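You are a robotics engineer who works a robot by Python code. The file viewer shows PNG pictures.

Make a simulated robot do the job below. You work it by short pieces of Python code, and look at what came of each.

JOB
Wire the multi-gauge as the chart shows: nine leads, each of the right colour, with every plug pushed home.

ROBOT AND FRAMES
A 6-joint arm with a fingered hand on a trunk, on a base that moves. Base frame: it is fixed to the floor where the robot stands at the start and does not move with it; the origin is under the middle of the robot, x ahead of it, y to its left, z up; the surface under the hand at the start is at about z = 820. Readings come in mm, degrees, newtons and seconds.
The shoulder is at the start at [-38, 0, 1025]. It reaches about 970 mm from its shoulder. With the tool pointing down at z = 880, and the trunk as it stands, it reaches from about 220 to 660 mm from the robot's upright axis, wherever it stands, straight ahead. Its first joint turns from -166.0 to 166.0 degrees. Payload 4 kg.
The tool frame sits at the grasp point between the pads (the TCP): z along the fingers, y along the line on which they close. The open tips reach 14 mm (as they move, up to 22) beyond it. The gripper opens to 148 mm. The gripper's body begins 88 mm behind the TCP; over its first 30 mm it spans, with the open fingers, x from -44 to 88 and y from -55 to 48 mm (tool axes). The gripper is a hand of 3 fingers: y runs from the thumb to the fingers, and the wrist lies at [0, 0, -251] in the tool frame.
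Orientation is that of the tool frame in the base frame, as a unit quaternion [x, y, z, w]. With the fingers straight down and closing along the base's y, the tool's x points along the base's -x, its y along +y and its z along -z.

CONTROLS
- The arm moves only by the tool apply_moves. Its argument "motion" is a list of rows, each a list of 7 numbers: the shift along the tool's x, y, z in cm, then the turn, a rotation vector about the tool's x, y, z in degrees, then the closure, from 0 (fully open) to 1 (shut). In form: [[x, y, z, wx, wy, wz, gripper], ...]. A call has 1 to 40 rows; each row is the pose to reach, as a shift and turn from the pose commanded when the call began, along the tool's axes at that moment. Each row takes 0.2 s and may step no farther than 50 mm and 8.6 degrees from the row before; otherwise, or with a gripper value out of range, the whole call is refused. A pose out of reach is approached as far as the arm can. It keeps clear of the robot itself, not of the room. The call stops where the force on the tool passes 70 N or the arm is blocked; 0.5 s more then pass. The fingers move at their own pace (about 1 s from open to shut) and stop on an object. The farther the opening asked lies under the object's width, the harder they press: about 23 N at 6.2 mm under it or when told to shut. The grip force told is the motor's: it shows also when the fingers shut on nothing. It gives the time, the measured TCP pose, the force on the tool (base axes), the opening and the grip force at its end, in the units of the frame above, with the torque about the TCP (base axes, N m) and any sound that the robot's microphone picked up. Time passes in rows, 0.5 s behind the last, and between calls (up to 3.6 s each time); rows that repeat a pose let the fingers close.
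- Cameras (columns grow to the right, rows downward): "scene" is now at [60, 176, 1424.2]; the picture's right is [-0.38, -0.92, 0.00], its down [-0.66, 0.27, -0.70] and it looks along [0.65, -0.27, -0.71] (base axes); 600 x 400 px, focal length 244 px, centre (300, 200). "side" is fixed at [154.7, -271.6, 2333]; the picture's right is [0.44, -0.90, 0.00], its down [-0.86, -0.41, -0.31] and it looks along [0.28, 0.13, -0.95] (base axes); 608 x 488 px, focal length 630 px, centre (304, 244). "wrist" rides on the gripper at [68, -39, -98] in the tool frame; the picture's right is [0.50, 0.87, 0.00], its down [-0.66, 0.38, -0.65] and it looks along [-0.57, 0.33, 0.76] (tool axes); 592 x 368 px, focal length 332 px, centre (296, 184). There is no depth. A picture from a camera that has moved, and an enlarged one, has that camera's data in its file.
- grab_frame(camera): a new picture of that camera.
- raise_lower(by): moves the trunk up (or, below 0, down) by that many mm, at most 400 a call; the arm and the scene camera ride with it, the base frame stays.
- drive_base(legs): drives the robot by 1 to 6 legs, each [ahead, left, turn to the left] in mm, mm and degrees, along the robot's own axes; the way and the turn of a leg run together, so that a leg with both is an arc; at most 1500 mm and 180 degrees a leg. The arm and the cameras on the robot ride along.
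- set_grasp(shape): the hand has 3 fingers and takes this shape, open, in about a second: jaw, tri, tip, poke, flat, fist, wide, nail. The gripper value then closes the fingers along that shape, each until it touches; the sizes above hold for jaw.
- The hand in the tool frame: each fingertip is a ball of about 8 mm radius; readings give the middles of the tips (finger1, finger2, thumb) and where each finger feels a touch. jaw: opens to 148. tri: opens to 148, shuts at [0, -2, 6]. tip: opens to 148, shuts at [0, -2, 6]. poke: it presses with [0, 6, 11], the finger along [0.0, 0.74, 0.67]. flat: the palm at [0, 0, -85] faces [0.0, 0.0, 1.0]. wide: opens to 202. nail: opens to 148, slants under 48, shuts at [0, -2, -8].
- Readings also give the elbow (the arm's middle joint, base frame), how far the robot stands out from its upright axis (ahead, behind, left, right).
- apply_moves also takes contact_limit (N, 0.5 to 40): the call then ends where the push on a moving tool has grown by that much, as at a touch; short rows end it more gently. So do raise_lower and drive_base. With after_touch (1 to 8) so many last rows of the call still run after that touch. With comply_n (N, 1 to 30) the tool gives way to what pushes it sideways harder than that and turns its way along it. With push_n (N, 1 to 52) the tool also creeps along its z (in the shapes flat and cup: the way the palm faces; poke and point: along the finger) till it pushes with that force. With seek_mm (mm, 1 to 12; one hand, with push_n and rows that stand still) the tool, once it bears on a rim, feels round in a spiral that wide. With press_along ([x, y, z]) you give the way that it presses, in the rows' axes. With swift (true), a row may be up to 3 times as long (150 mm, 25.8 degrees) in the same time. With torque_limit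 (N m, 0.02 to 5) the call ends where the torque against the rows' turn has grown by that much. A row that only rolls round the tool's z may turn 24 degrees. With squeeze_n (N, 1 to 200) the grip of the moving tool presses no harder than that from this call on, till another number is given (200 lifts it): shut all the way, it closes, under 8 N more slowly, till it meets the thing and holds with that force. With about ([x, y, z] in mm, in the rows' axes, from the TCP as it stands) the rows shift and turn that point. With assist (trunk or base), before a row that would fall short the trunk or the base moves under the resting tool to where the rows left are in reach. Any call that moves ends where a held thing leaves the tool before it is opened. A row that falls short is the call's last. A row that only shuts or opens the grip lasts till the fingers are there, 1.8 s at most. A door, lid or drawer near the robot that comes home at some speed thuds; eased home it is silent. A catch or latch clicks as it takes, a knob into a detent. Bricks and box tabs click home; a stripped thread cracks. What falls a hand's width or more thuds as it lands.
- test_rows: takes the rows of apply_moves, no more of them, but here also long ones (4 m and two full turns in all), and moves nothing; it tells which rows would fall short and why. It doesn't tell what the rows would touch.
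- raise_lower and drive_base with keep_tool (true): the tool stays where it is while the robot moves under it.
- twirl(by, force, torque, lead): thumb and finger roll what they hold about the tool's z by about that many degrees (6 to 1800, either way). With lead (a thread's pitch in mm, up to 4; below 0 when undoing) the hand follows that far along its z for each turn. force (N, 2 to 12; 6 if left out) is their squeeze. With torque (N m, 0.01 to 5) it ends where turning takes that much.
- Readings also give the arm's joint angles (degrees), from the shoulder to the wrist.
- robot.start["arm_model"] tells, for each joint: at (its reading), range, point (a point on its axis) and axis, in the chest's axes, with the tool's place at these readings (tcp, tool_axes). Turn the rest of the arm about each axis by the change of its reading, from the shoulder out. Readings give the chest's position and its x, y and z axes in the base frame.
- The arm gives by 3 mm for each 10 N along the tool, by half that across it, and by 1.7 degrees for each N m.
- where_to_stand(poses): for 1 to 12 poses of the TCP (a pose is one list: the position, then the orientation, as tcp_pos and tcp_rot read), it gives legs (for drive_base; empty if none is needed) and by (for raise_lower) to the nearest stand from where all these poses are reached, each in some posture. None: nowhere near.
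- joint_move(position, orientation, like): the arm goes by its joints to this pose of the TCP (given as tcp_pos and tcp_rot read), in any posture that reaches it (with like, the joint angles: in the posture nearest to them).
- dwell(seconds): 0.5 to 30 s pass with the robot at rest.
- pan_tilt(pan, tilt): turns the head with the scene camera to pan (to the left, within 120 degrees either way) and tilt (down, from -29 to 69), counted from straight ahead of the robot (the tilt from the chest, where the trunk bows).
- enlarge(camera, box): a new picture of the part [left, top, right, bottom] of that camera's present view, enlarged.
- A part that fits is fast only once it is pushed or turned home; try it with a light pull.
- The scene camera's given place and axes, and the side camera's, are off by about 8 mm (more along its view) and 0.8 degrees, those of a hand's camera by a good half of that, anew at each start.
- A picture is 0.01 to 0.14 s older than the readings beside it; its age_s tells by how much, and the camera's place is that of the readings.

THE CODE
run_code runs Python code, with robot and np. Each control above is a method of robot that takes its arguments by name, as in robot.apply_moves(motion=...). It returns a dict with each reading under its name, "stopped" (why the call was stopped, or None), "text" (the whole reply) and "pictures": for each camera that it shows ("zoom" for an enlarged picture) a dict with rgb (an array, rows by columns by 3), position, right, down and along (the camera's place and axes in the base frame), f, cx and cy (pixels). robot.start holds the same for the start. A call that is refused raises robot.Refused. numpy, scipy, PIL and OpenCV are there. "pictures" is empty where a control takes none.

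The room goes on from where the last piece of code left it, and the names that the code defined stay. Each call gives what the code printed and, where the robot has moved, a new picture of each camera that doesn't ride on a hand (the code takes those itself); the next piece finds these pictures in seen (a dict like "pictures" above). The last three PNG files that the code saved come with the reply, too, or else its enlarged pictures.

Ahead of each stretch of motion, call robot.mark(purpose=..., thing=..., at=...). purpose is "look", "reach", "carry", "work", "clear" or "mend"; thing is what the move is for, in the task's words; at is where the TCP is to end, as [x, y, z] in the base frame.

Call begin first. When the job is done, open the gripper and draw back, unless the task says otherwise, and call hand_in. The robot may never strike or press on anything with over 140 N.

Request:
begin()

```text
The code runs in /workdir/runs/start0.
time_s: 0.0
tcp_pos: [436.1, 34.0, 1149.6]
tcp_rot: [0.0, 1.0, 0.001, -0.001]
wrist_force: [0.5, -0.1, -0.6]
moment: [-0.03, 0.0, 0.0]
finger_gap: 148.2
gripper_force: 0.0
shape: jaw
fingertips: [[71.3, 40.8, 6.3], [-70.7, 41.0, 5.9], [0.5, -81.2, 6.4]]
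joint angles: [-5.0, 3.6, 0.0, 78.2, -0.9, 87.4, -85.1]
elbow: [93.1, 3.5, 1377.6]
trunk travel left (down, up): [-175.0, 142.0]
robot x, y, heading: [-0.2, -1.3, 0.2]
stands out: [520.0, 313.0, 358.0, 260.0]
chest position: [-67.2, -0.1, 1029.1]
chest axes: [[0.9823, 0.0, -0.1875], [0.0, 1.0, 0.0], [0.1875, 0.0, 0.9823]]
head pan, tilt: [-22.6, 45.3]
at 0 s; pictures: scene, side
```

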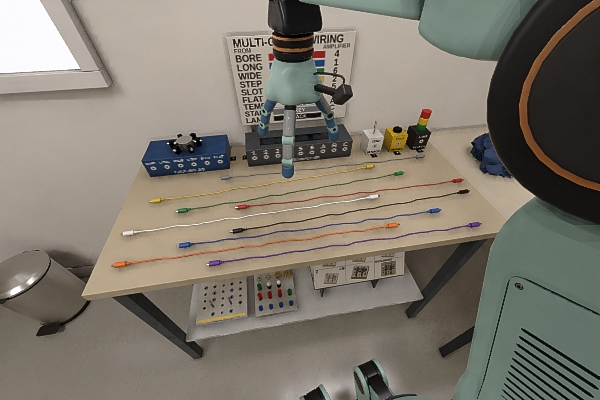

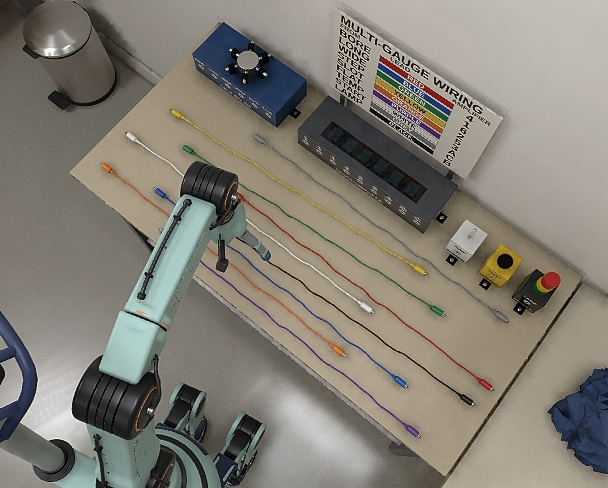

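```python
import numpy as np
from PIL import Image
print(robot.start.keys())
for k,v in robot.start.items():
    if k not in('pictures','text'): print(k,v)
for c,p in robot.start['pictures'].items():
    print(c,{k:v for k,v in p.items() if k!='rgb'})
r=robot.enlarge(camera='side',box=[325,0,510,185])
print(r['text'])
r=robot.enlarge(camera='side',box=[180,10,330,140])
r=robot.enlarge(camera='side',box=[290,90,460,240])
```

```text
dict_keys(['stopped', 'text', 'time_s', 'tcp_pos', 'tcp_rot', 'wrist_force', 'moment', 'finger_gap', 'gripper_force', 'shape', 'fingertips', 'joint angles', 'elbow', 'trunk travel left (down, up)', 'robot x, y, heading', 'stands out', 'chest position', 'chest axes', 'head pan, tilt', 'pictures', 'arm_model'])
stopped None
time_s 0.0
tcp_pos [436.1, 34.0, 1149.6]
tcp_rot [0.0, 1.0, 0.001, -0.001]
wrist_force [0.5, -0.1, -0.6]
moment [-0.03, 0.0, 0.0]
finger_gap 148.2
gripper_force 0.0
shape jaw
fingertips [[71.3, 40.8, 6.3], [-70.7, 41.0, 5.9], [0.5, -81.2, 6.4]]
joint angles [-5.0, 3.6, 0.0, 78.2, -0.9, 87.4, -85.1]
elbow [93.1, 3.5, 1377.6]
trunk travel left (down, up) [-175.0, 142.0]
robot x, y, heading [-0.2, -1.3, 0.2]
stands out [520.0, 313.0, 358.0, 260.0]
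chest position [-67.2, -0.1, 1029.1]
chest axes [[0.9823, 0.0, -0.1875], [0.0, 1.0, 0.0], [0.1875, 0.0, 0.9823]]
head pan, tilt [-22.6, 45.3]
arm_model {'at': [-4.96, 3.63, 0.0, 78.2, -0.92, 87.39, -85.1], 'range': [[-164.0, 164.0], [-84.0, 118.0], [0.0, 0.0], [2.0, 147.0], [-164.0, 164.0], [-115.0, 115.0], [-172.0, 172.0]], 'point': [[30.0, 0.0, -167.5], [30.0, 0.0, 0.0], [37.1, 0.6, 112.1], [91.4, 5.3, 371.2], [195.1, 14.3, 424.6], [426.9, 34.4, 458.0], [440.0, 34.4, 389.2]], 'axis': [[0.0, 0.0, -1.0], [-0.0864, 0.9963, 0.0], [0.0, 0.0, 0.0], [-0.0864, 0.9963, 0.0], [0.9862, 0.0855, 0.142], [-0.0841, 0.9963, -0.0159], [0.1876, 0.0002, -0.9823]], 'slides': [False, False, False, False, False, False, False], 'tcp': [473.9, 34.5, 211.7], 'tool_axes': [[-0.9823, -0.0001, -0.1876], [-0.0001, 1.0, 0.0002], [0.1876, 0.0002, -0.9823]]}
scene {'position': array([  60. ,  176. , 1424.2]), 'right': array([-0.3841, -0.9233,  0.    ]), 'down': array([-0.6561,  0.273 , -0.7036]), 'along': array([ 0.6496, -0.2703, -0.7106]), 'f': 244.5, 'cx': 300.0, 'cy': 200.0, 'age_s': 0.116}
wrist {'position': array([ 370.3,   -4.2, 1246.5]), 'right': array([-5.010e-01,  8.655e-01, -7.000e-04]), 'down': array([0.6544, 0.3794, 0.6542]), 'along': array([ 0.5664,  0.3273, -0.7563]), 'f': 332.1, 'cx': 296.0, 'cy': 184.0, 'age_s': 0.121}
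side {'position': array([ 154.7, -271.6, 2333. ]), 'right': array([ 0.436, -0.9  ,  0.   ]), 'down': array([-0.856 , -0.4146, -0.3088]), 'along': array([ 0.2779,  0.1346, -0.9511]), 'f': 629.9, 'cx': 304.0, 'cy': 244.0, 'age_s': 0.112}
2.64 times; it has an f, cx and cy of its own
at 0 s; pictures: 002_zoom.png, 003_zoom.png, 004_zoom.png
```

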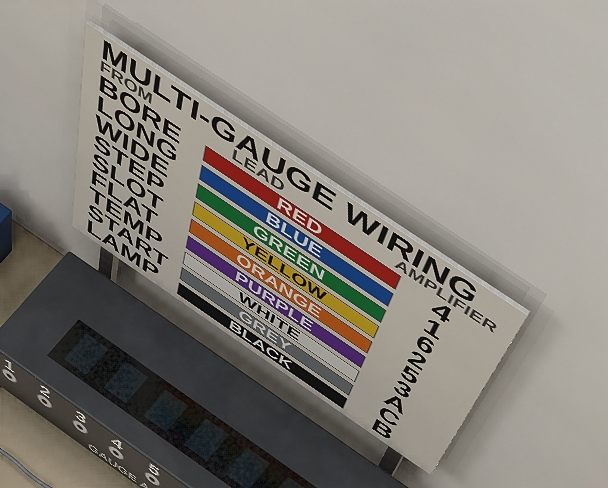

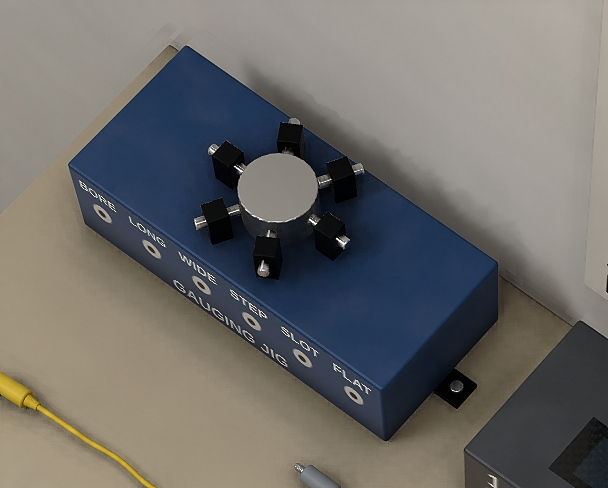

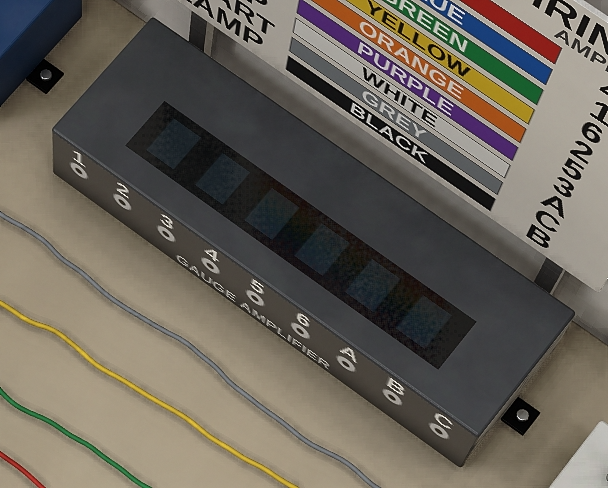

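```python
r=robot.enlarge(camera='side',box=[430,200,580,330])
r=robot.enlarge(camera='scene',box=[215,20,375,130])
r=robot.enlarge(camera='scene',box=[335,90,455,180])
```

```text
at 0 s; pictures: 005_zoom.png, 006_zoom.png, 007_zoom.png
```

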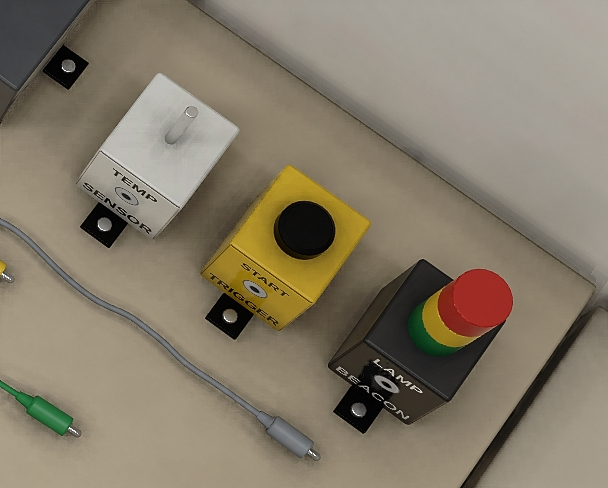

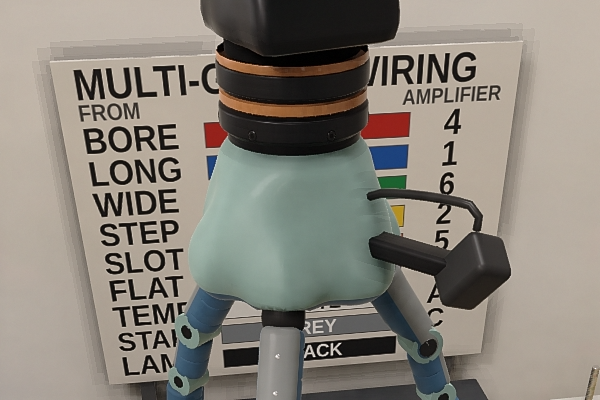

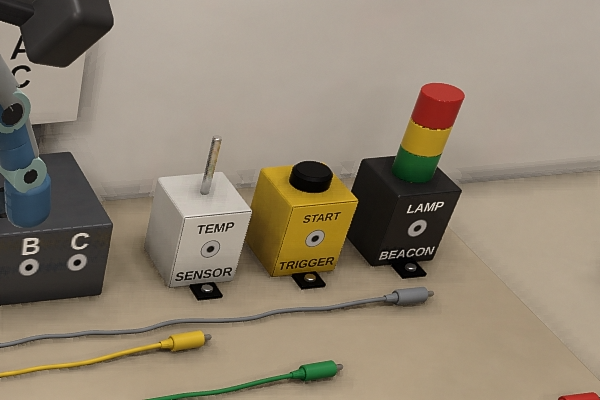

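```python
r=robot.grab_frame(camera='wrist')
Image.fromarray(r['pictures']['wrist']['rgb']).save('w.png')
r=robot.enlarge(camera='scene',box=[100,130,300,280])
Image.fromarray(r['pictures']['zoom']['rgb']).save('a.png')
r=robot.enlarge(camera='scene',box=[300,130,500,280])
Image.fromarray(r['pictures']['zoom']['rgb']).save('b.png')
```

```text
at 0 s; pictures: w.png, a.png, b.png
```

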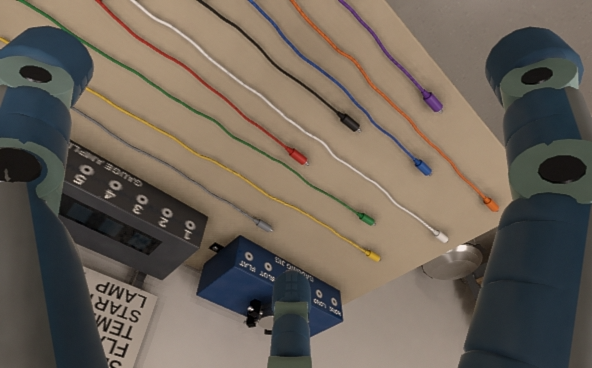

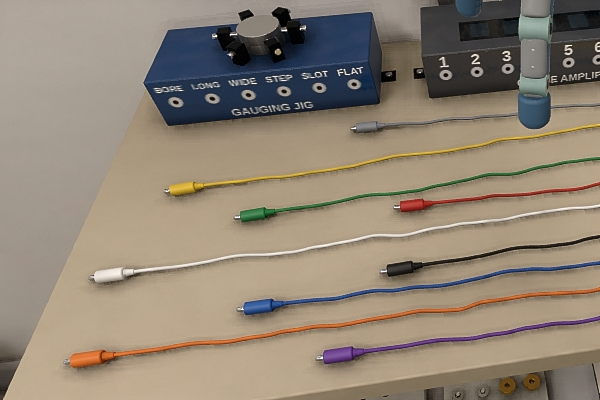

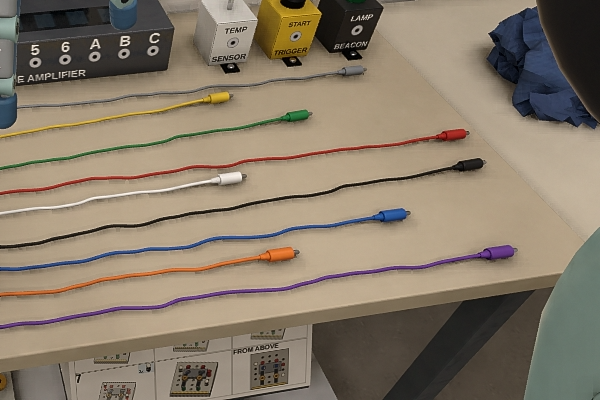

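```python
import cv2, pickle, time
from scipy.spatial.transform import Rotation as Rot
np.set_printoptions(precision=2,suppress=True,linewidth=160)
def zoom(cam,box):
    r=robot.enlarge(camera=cam,box=[int(b) for b in box]); return r['pictures']['zoom']
z=zoom('side',[400,100,500,180])
print({k:v for k,v in z.items() if k!='rgb'}, z['rgb'].shape)
Image.fromarray(z['rgb']).save('a.png')
z=zoom('side',[325,10,425,110]);print({k:v for k,v in z.items() if k!='rgb'}, z['rgb'].shape)
Image.fromarray(z['rgb']).save('b.png')
z=zoom('wrist',[200,220,298,281]);print({k:v for k,v in z.items() if k!='rgb'}, z['rgb'].shape)
Image.fromarray(z['rgb']).save('c.png')
```

```text
{'position': array([ 154.7, -271.6, 2333. ]), 'right': array([ 0.44, -0.9 ,  0.  ]), 'down': array([-0.86, -0.41, -0.31]), 'along': array([ 0.28,  0.13, -0.95]), 'f': 3829.9, 'cx': -583.7, 'cy': 876.3, 'age_s': 0.112} (488, 608, 3)
{'position': array([ 154.7, -271.6, 2333. ]), 'right': array([ 0.44, -0.9 ,  0.  ]), 'down': array([-0.86, -0.41, -0.31]), 'along': array([ 0.28,  0.13, -0.95]), 'f': 3074.0, 'cx': -42.5, 'cy': 1141.9, 'age_s': 0.112} (488, 608, 3)
{'position': array([ 370.3,   -4.2, 1246.5]), 'right': array([-0.5 ,  0.87, -0.  ]), 'down': array([0.65, 0.38, 0.65]), 'along': array([ 0.57,  0.33, -0.76]), 'f': 2003.3, 'cx': 579.5, 'cy': -217.2, 'age_s': 0.121} (368, 592, 3)
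at 0 s; pictures: a.png, b.png, c.png
```

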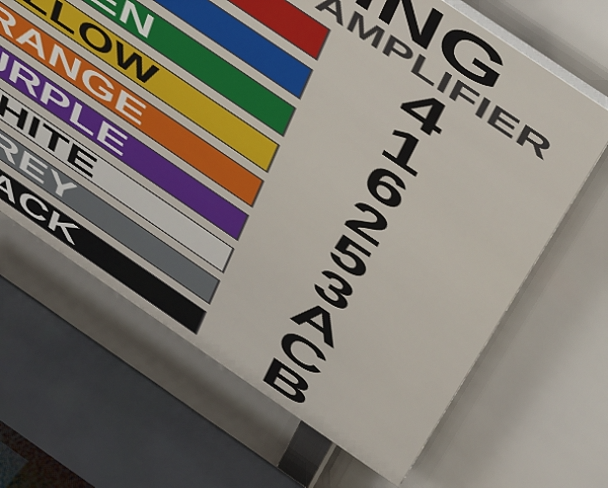

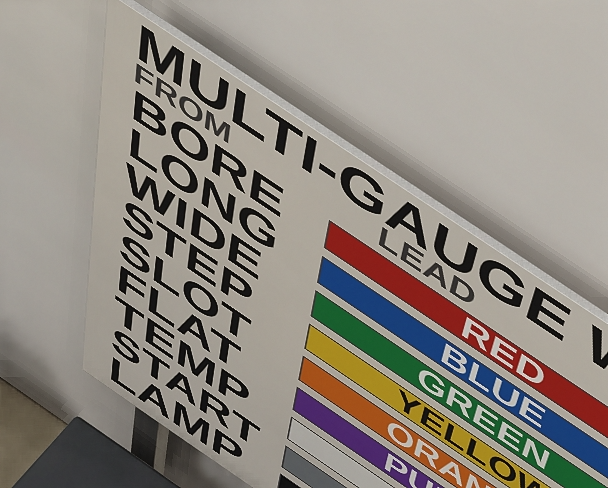

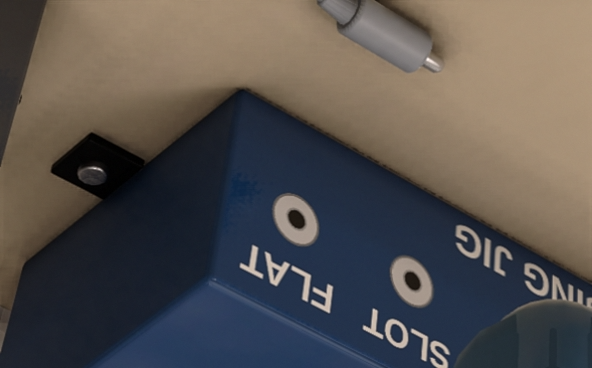

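```python
SZ={'side':(608,488),'scene':(600,400),'wrist':(592,368)}
def mosaic(cam,region=None,S=6):
    W,H=SZ[cam]
    base=robot.grab_frame(camera=cam)['pictures'][cam]
    if region is None: region=[0,0,W,H]
    tw,th=int(W//S),int(H//S)
    out=cv2.resize(base['rgb'],(W*S,H*S),interpolation=cv2.INTER_CUBIC)
    xs=list(range(region[0],region[2],tw-4)); ys=list(range(region[1],region[3],th-4))
    for y in ys:
        for x in xs:
            x0=min(x,W-tw);y0=min(y,H-th)
            z=zoom(cam,[x0,y0,x0+tw,y0+th])
            k=base['f']*S/z['f']
            # continuous coords: U = k*(u - cx)+S*cx0
            M=np.array([[k,0,k*(0.5-z['cx'])+S*base['cx']-0.5],[0,k,k*(0.5-z['cy'])+S*base['cy']-0.5]])
            X0,Y0=x0*S,y0*S
            M[0,2]-=X0;M[1,2]-=Y0
            t=cv2.warpAffine(z['rgb'],M,(tw*S,th*S),flags=cv2.INTER_CUBIC,borderMode=cv2.BORDER_REPLICATE)
            m=4
            out[Y0+m:Y0+th*S-m,X0+m:X0+tw*S-m]=t[m:-m,m:-m]
    d=dict(base); d['rgb']=out; d['f']=base['f']*S; d['cx']=base['cx']*S; d['cy']=base['cy']*S
    return d
t=time.time()
M_side=mosaic('side',[60,10,600,480]); print(time.time()-t)
M_scene=mosaic('scene',[80,90,510,310]); print(time.time()-t)
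M_wr=mosaic('wrist'); print(time.time()-t)
def crop(m,box,name,scale=1,grid=None):
    im=m['rgb'][box[1]:box[3],box[0]:box[2]].copy()
    if scale!=1: im=cv2.resize(im,None,fx=scale,fy=scale,interpolation=cv2.INTER_CUBIC if scale>1 else cv2.INTER_AREA)
    Image.fromarray(im).save(name)
crop(M_side,[360,60,3600,2900],'a.png',0.4)
crop(M_scene,[480,540,3060,1860],'b.png',0.6)
crop(M_wr,[0,0,3552,2208],'c.png',0.4)
```

```text
33.239267349243164
46.26163959503174
75.02679133415222
at 0 s; pictures: a.png, b.png, c.png
```

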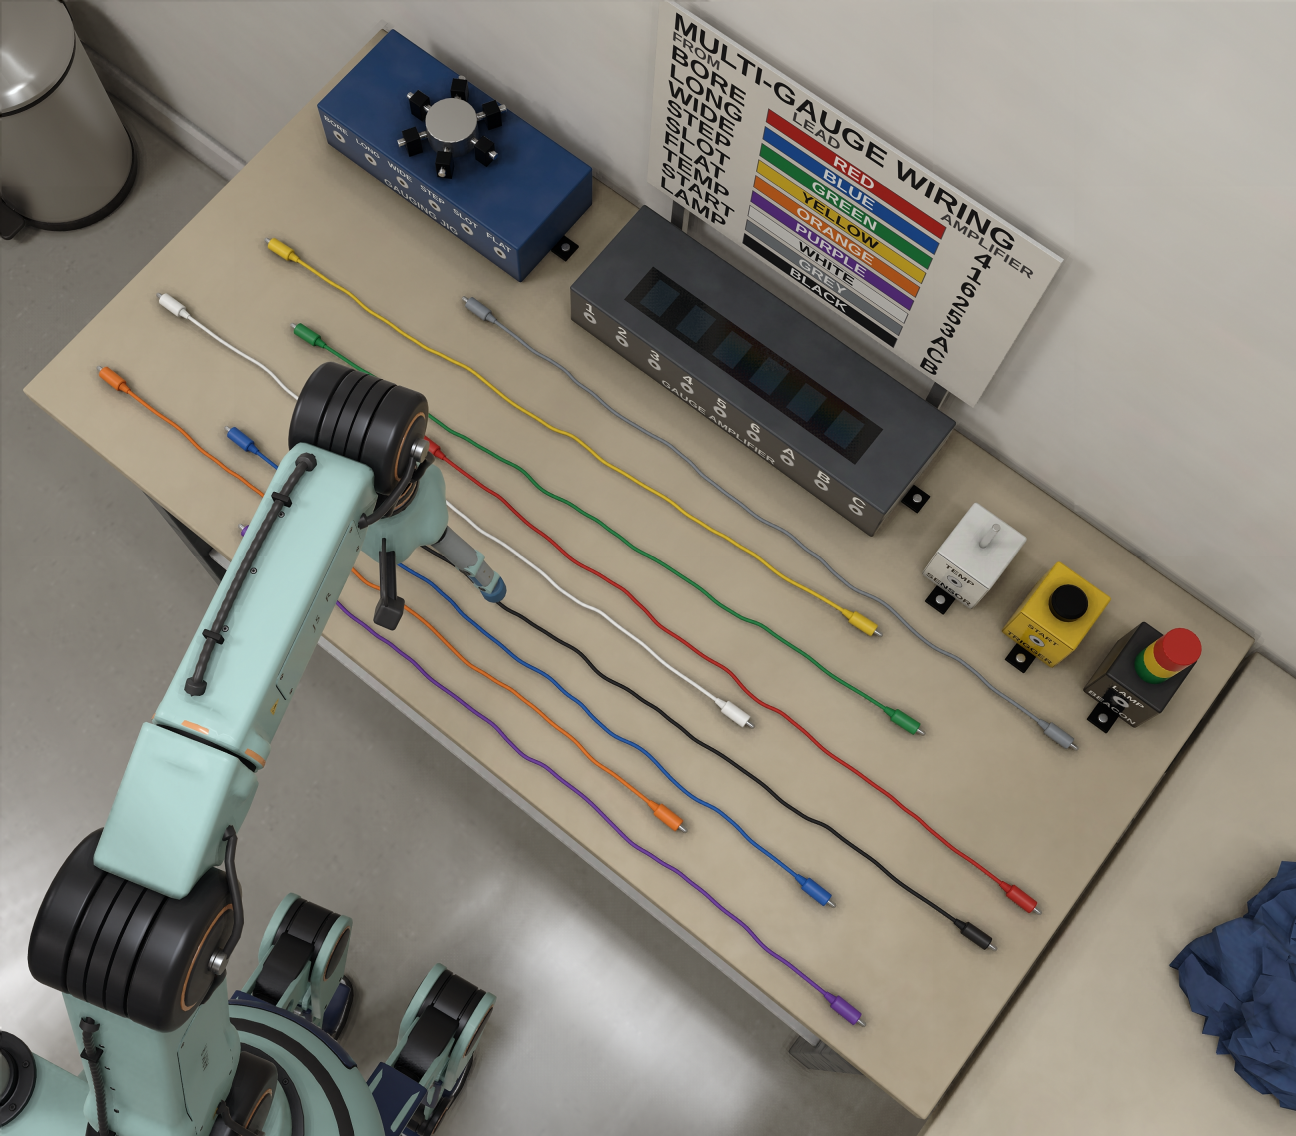

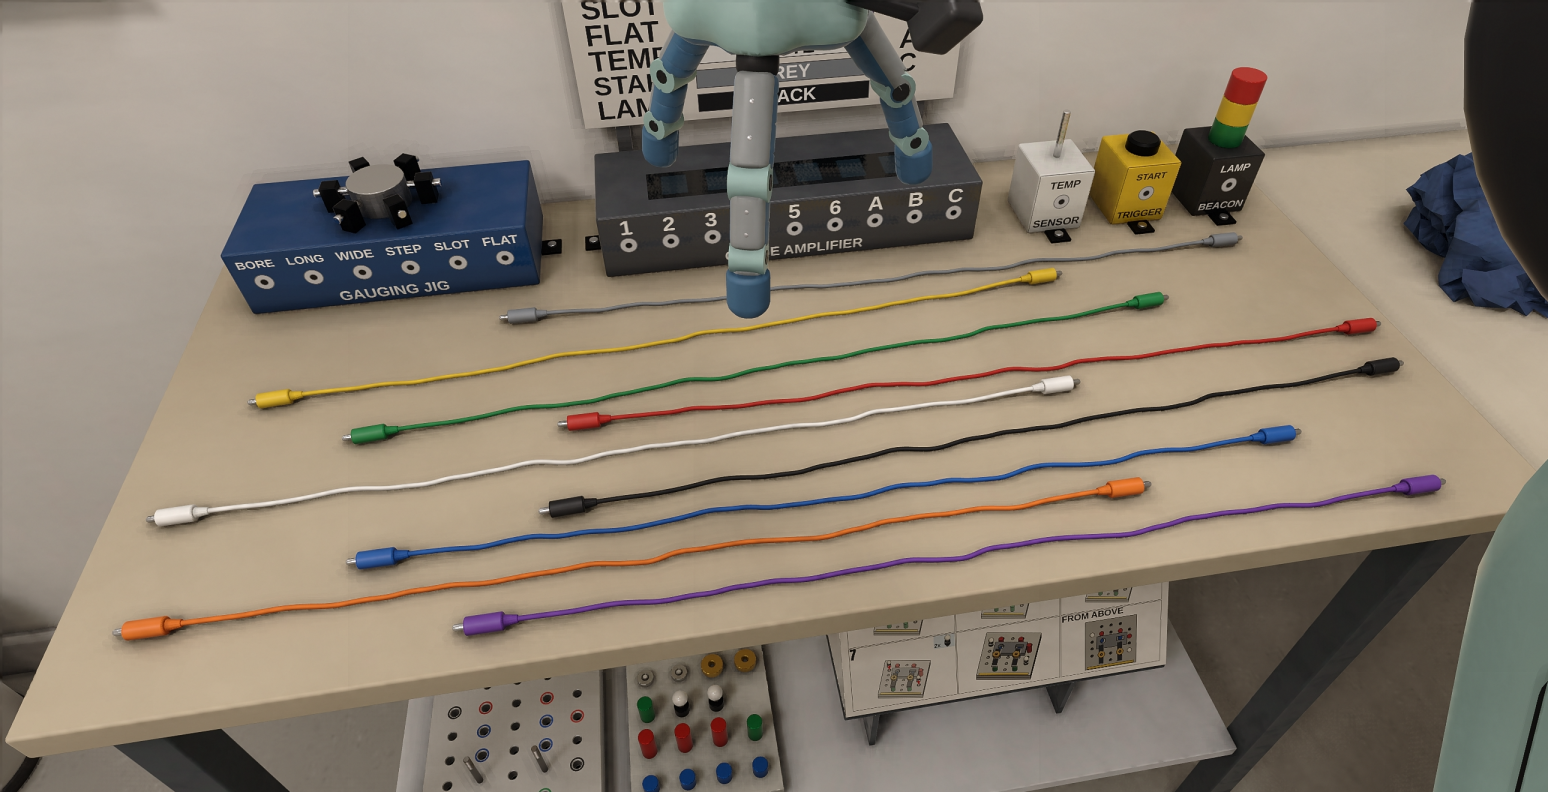

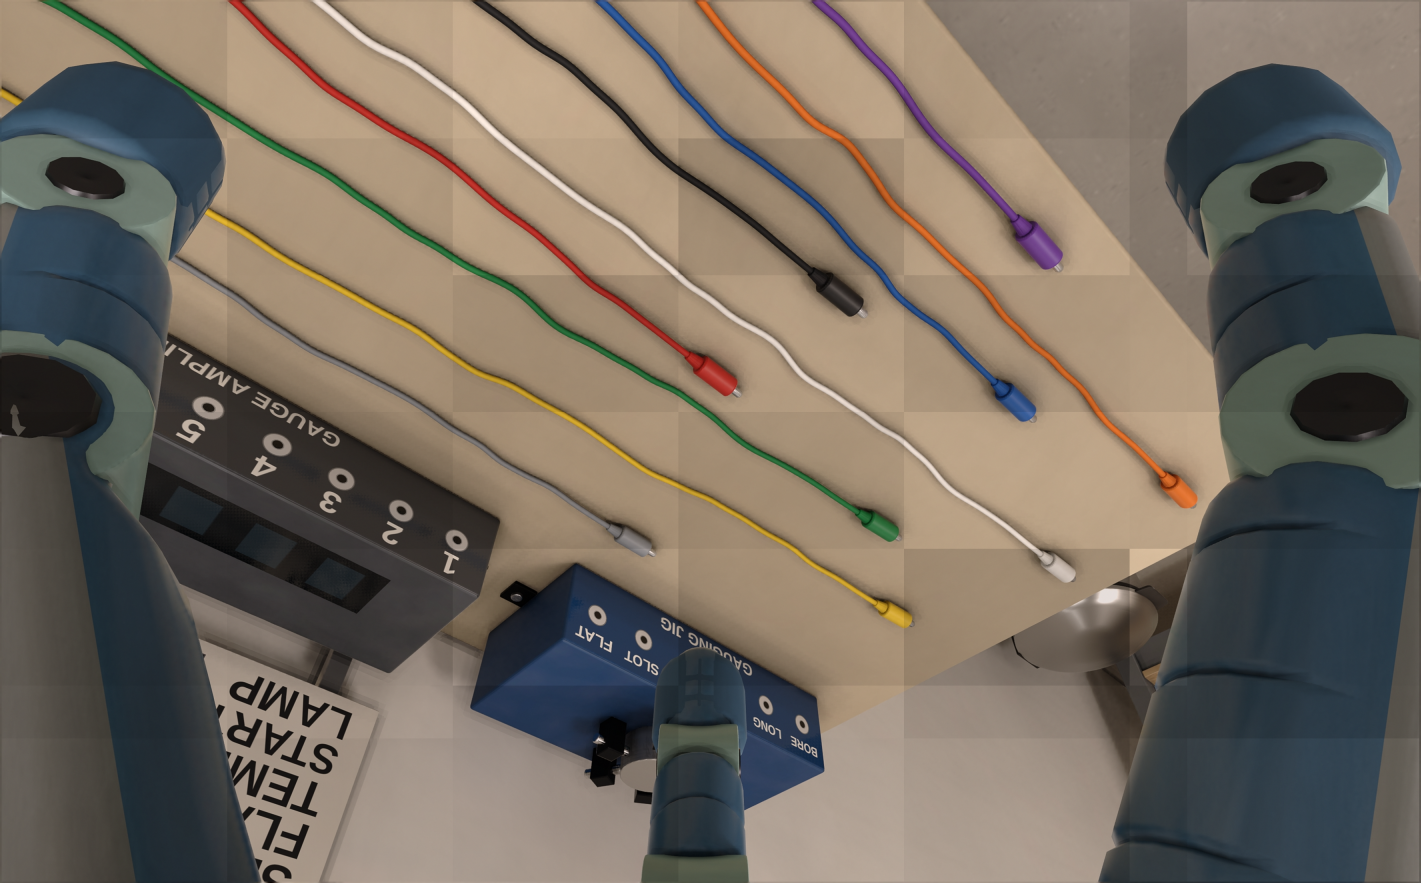

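```python
def ray(p,u,v):
    d=p['along']+p['right']*(u-p['cx'])/p['f']+p['down']*(v-p['cy'])/p['f']; return d/np.linalg.norm(d)
def onz(p,u,v,z):
    d=ray(p,u,v); return p['position']+d*(z-p['position'][2])/d[2]
def proj(p,X):
    X=np.asarray(X,float)-p['position']; w=X@p['along']
    return np.stack([p['cx']+p['f']*(X@p['right'])/w,p['cy']+p['f']*(X@p['down'])/w],-1)
def tri(obs):
    A=np.zeros((3,3));b=np.zeros(3)
    for p,u,v in obs:
        d=ray(p,u,v);P=np.eye(3)-np.outer(d,d);A+=P;b+=P@p['position']
    return np.linalg.solve(A,b)
sd=dict(BORE=(339,137),LONG=(371,160),WIDE=(402,183),STEP=(434,206),SLOT=(467,229),FLAT=(500,253),**{'1':(590,318),'2':(622,341),'3':(654,365),'4':(687,388),'5':(720,412),'6':(753,436)},A=(787,460),B=(821,485),C=(855,509),TEMP=(955,582),START=(1036,641),LAMP=(1120,702))
sc=dict(BORE=(264,282),LONG=(313,277),WIDE=(362,272),STEP=(410,267),SLOT=(458,262),FLAT=(505,258),**{'1':(629,245),'2':(671,241),'3':(712,237),'5':(794,228),'6':(835,224)},A=(875,220),B=(914,216),C=(953,212),TEMP=(1061,201),START=(1146,193),LAMP=(1229,185))
wr=dict(BORE=(802,724),LONG=(766,705),SLOT=(643,640),FLAT=(597,615),**{'1':(456,540),'2':(401,511),'3':(341,479),'4':(277,445),'5':(207,408)})
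from scipy import ndimage as ndi
def darkcenter(m,u,v,R):
    x0,y0=int(u)-R,int(v)-R
    g=m['rgb'][y0:y0+2*R+1,x0:x0+2*R+1].astype(float).min(2)
    g=cv2.resize(g,None,fx=4,fy=4,interpolation=cv2.INTER_CUBIC)
    c=g.shape[0]//2; w=int(R*4*0.45)
    sub=g[c-w:c+w,c-w:c+w]
    hi=np.percentile(sub,85)
    s2=ndi.gaussian_filter(g,3)[c-w//2:c+w//2,c-w//2:c+w//2]
    lo=s2.min()
    lab,n=ndi.label(g<(hi+lo)/2)
    best=None
    for i in range(1,n+1):
        ys,xs=np.nonzero(lab==i)
        if xs.min()==0 or ys.min()==0 or xs.max()==g.shape[1]-1 or ys.max()==g.shape[0]-1 or len(xs)<20: continue
        d=np.hypot(xs.mean()-c,ys.mean()-c)
        if best is None or d<best[0]: best=(d,xs.mean(),ys.mean(),len(xs))
    if best is None: return None
    return np.array([x0+(best[1]+.5)/4,y0+(best[2]+.5)/4])
OBS={}
tiles=[]
for nm,m,D,s,o,R in(('side',M_side,sd,.4,(360,60),22),('scene',M_scene,sc,.6,(480,540),20),('wrist',M_wr,wr,.4,(0,0),45)):
    row=[]
    for k,(u,v) in D.items():
        U,V=u/s+o[0],v/s+o[1]
        c=darkcenter(m,U,V,R)
        if c is None: print('miss',nm,k); c=np.array([U,V])
        OBS.setdefault(k,{})[nm]=c
        x0,y0=int(c[0])-R,int(c[1])-R
        t=cv2.resize(m['rgb'][y0:y0+2*R,x0:x0+2*R],(80,80),interpolation=cv2.INTER_CUBIC)
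        cv2.circle(t,(int((c[0]-x0)*40/R),int((c[1]-y0)*40/R)),1,(255,0,0),-1)
        row.append(t)
    while len(row)<18: row.append(np.zeros((80,80,3),np.uint8))
    tiles.append(np.hstack(row))
Image.fromarray(np.vstack(tiles)).save('a.png')
MS={'side':M_side,'scene':M_scene,'wrist':M_wr}
for k,o in OBS.items():
    if len(o)>1:
        X=tri([(MS[c],*o[c]) for c in o]); print(k,X,[ (c,np.round(proj(MS[c],X)-o[c],1)) for c in o])
```

```text
BORE [906.39 397.26 875.27] [('side', array([1.6, 6.3])), ('scene', array([-3.1,  8.4])), ('wrist', array([-9.6, 17.5]))]
LONG [895.59 351.54 875.56] [('side', array([1.6, 6.8])), ('scene', array([-3.4,  8.5])), ('wrist', array([-10.6,  18.5]))]
WIDE [883.53 303.45 882.97] [('side', array([3.4, 3. ])), ('scene', array([-3.4, -0.7]))]
STEP [872.96 258.03 883.33] [('side', array([3.6, 3.4])), ('scene', array([-3.6, -0.8]))]
SLOT [863.24 214.77 876.49] [('side', array([1.5, 8.7])), ('scene', array([-4.5,  8.6])), ('wrist', array([-14.6,  21.2]))]
FLAT [852.34 169.26 876.9 ] [('side', array([1.2, 9.2])), ('scene', array([-4.9,  8.6])), ('wrist', array([-16.5,  22.1]))]
1 [823.13  47.25 878.02] [('side', array([-0. , 10.5])), ('scene', array([-6.4,  8.8])), ('wrist', array([-24.2,  23.6]))]
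2 [813.15   4.94 878.25] [('side', array([-0.5, 10.7])), ('scene', array([-7.,  9.])), ('wrist', array([-27.7,  23.6]))]
3 [803.24 -37.32 878.38] [('side', array([-0.8, 10.8])), ('scene', array([-7.8,  9.2])), ('wrist', array([-31.9,  23.6]))]
4 [807.79 -76.24 855.39] [('side', array([2.2, 2.8])), ('wrist', array([3.9, 4.6]))]
5 [ 784.01 -121.82  878.13] [('side', array([-1.3, 10.9])), ('scene', array([-9.4,  9.8])), ('wrist', array([-42.5,  22.5]))]
6 [ 772.01 -166.29  888.42] [('side', array([3.7, 8. ])), ('scene', array([-5.1, -2.4]))]
A [ 761.9  -208.36  888.97] [('side', array([3.6, 8.5])), ('scene', array([-5.2, -2.5]))]
B [ 751.84 -250.46  889.48] [('side', array([3.5, 8.9])), ('scene', array([-5.3, -2.6]))]
C [ 741.8  -292.5   889.98] [('side', array([3.3, 9.3])), ('scene', array([-5.5, -2.8]))]
TEMP [ 713.74 -410.75  891.33] [('side', array([ 2.9, 10.7])), ('scene', array([-6. , -3.1]))]
START [ 691.1  -505.85  892.41] [('side', array([ 2.5, 11.6])), ('scene', array([-6.3, -3.3]))]
LAMP [ 668.58 -600.86  893.32] [('side', array([ 2.2, 12.3])), ('scene', array([-6.7, -3.4]))]
at 0 s; pictures: a.png
```

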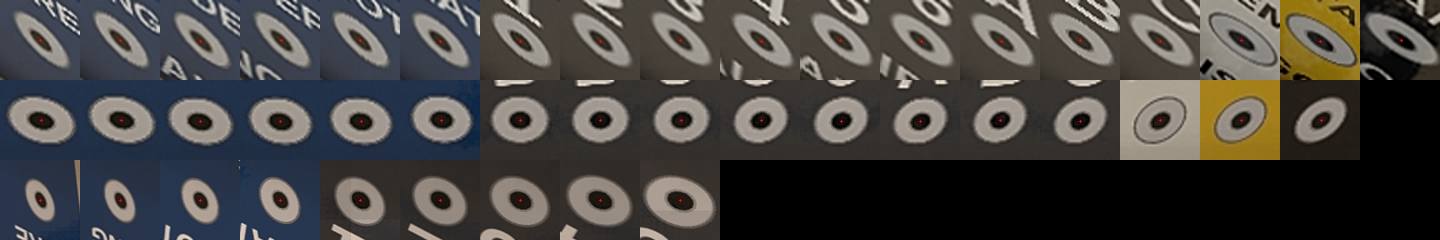

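```python
pl_side={'yellowL':(280,250),'whiteL':(172,306),'greenL':(307,336),'greyL':(477,309),'orangeL':(112,379),'blueL':(240,439),
'yellowR':(863,623),'whiteR':(736,714),'greenR':(906,722),'greyR':(1059,737),'orangeR':(668,817),'blueR':(817,892),'redR':(1021,899),'blackR':(976,936),'purpleR':(846,1010)}
pl_scene={'greyL':(523,316),'yellowL':(273,399),'greenL':(368,434),'redL':(584,421),'whiteL':(174,515),'blackL':(567,507),'blueL':(375,558),'orangeL':(144,628),'purpleL':(484,623),
'greyR':(1223,240),'yellowR':(1042,276),'greenR':(1149,300),'redR':(1360,326),'whiteR':(1057,385),'blackR':(1382,367),'blueR':(1277,434),'orangeR':(1126,488),'purpleR':(1420,486)}
pl_wr={'greyL':(634,541),'yellowL':(896,614),'greenL':(881,525),'redL':(716,375),'whiteL':(1060,568),'blackL':(840,294),'blueL':(1016,402),'orangeL':(1179,490),'purpleL':(1038,245)}
PO={}
for nm,m,D,s,o,R in(('side',M_side,pl_side,.4,(360,60),70),('scene',M_scene,pl_scene,.6,(480,540),70),('wrist',M_wr,pl_wr,.4,(0,0),120)):
    T=[]
    for k,(u,v) in D.items():
        U,V=u/s+o[0],v/s+o[1]; PO.setdefault(k,{})[nm]=np.array([U,V])
        T.append(cv2.resize(m['rgb'][int(V)-R:int(V)+R,int(U)-R:int(U)+R],(280,280),interpolation=cv2.INTER_CUBIC))
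    while len(T)%5: T.append(np.zeros_like(T[0]))
    Image.fromarray(np.vstack([np.hstack(T[i:i+5]) for i in range(0,len(T),5)])).save(nm+'.png')
for k,o in PO.items():
    print(k,[(c,onz(MS[c],*o[c],828)[:2]) for c in o])
```

```text
yellowL [('side', array([775.73, 410.12])), ('scene', array([790.7 , 405.99])), ('wrist', array([772.69, 411.54]))]
whiteL [('side', array([662.58, 483.38])), ('scene', array([674.59, 482.99])), ('wrist', array([659.04, 487.53]))]
greenL [('side', array([695.64, 330.94])), ('scene', array([708.76, 325.86])), ('wrist', array([691.26, 331.73]))]
greyL [('side', array([806.57, 177.69])), ('scene', array([822.13, 164.07])), ('wrist', array([802.07, 176.72]))]
orangeL [('side', array([557.72, 496.92])), ('scene', array([565.3, 496.3])), ('wrist', array([552.17, 497.3 ]))]
blueL [('side', array([557.17, 336.16])), ('scene', array([564.45, 330.26])), ('wrist', array([551.58, 335.4 ]))]
yellowR [('side', array([ 659.37, -345.6 ])), ('scene', array([ 671.02, -376.63]))]
whiteR [('side', array([ 514.75, -266.6 ])), ('scene', array([ 520.58, -292.67]))]
greenR [('side', array([ 582.22, -424.77])), ('scene', array([ 591.78, -458.48]))]
greyR [('side', array([ 635.23, -569.47])), ('scene', array([ 647.96, -608.34]))]
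orangeR [('side', array([ 390.29, -248.35])), ('scene', array([ 390.95, -274.2 ]))]
blueR [('side', array([ 387.49, -410.15])), ('scene', array([ 389.6 , -441.35]))]
redR [('side', array([ 468.13, -591.98])), ('scene', array([ 473.39, -632.56]))]
blackR [('side', array([ 416.13, -565.25])), ('scene', array([ 418.85, -603.  ]))]
purpleR [('side', array([ 297.75, -478.58])), ('scene', array([ 295.01, -510.55]))]
redL [('scene', array([648.98, 139.8 ])), ('wrist', array([632.56, 151.48]))]
blackL [('scene', array([556.04, 176.11])), ('wrist', array([543.77, 185.49]))]
purpleL [('scene', array([470.9 , 258.33])), ('wrist', array([461.05, 264.54]))]
at 0 s; pictures: side.png, scene.png, wrist.png
```

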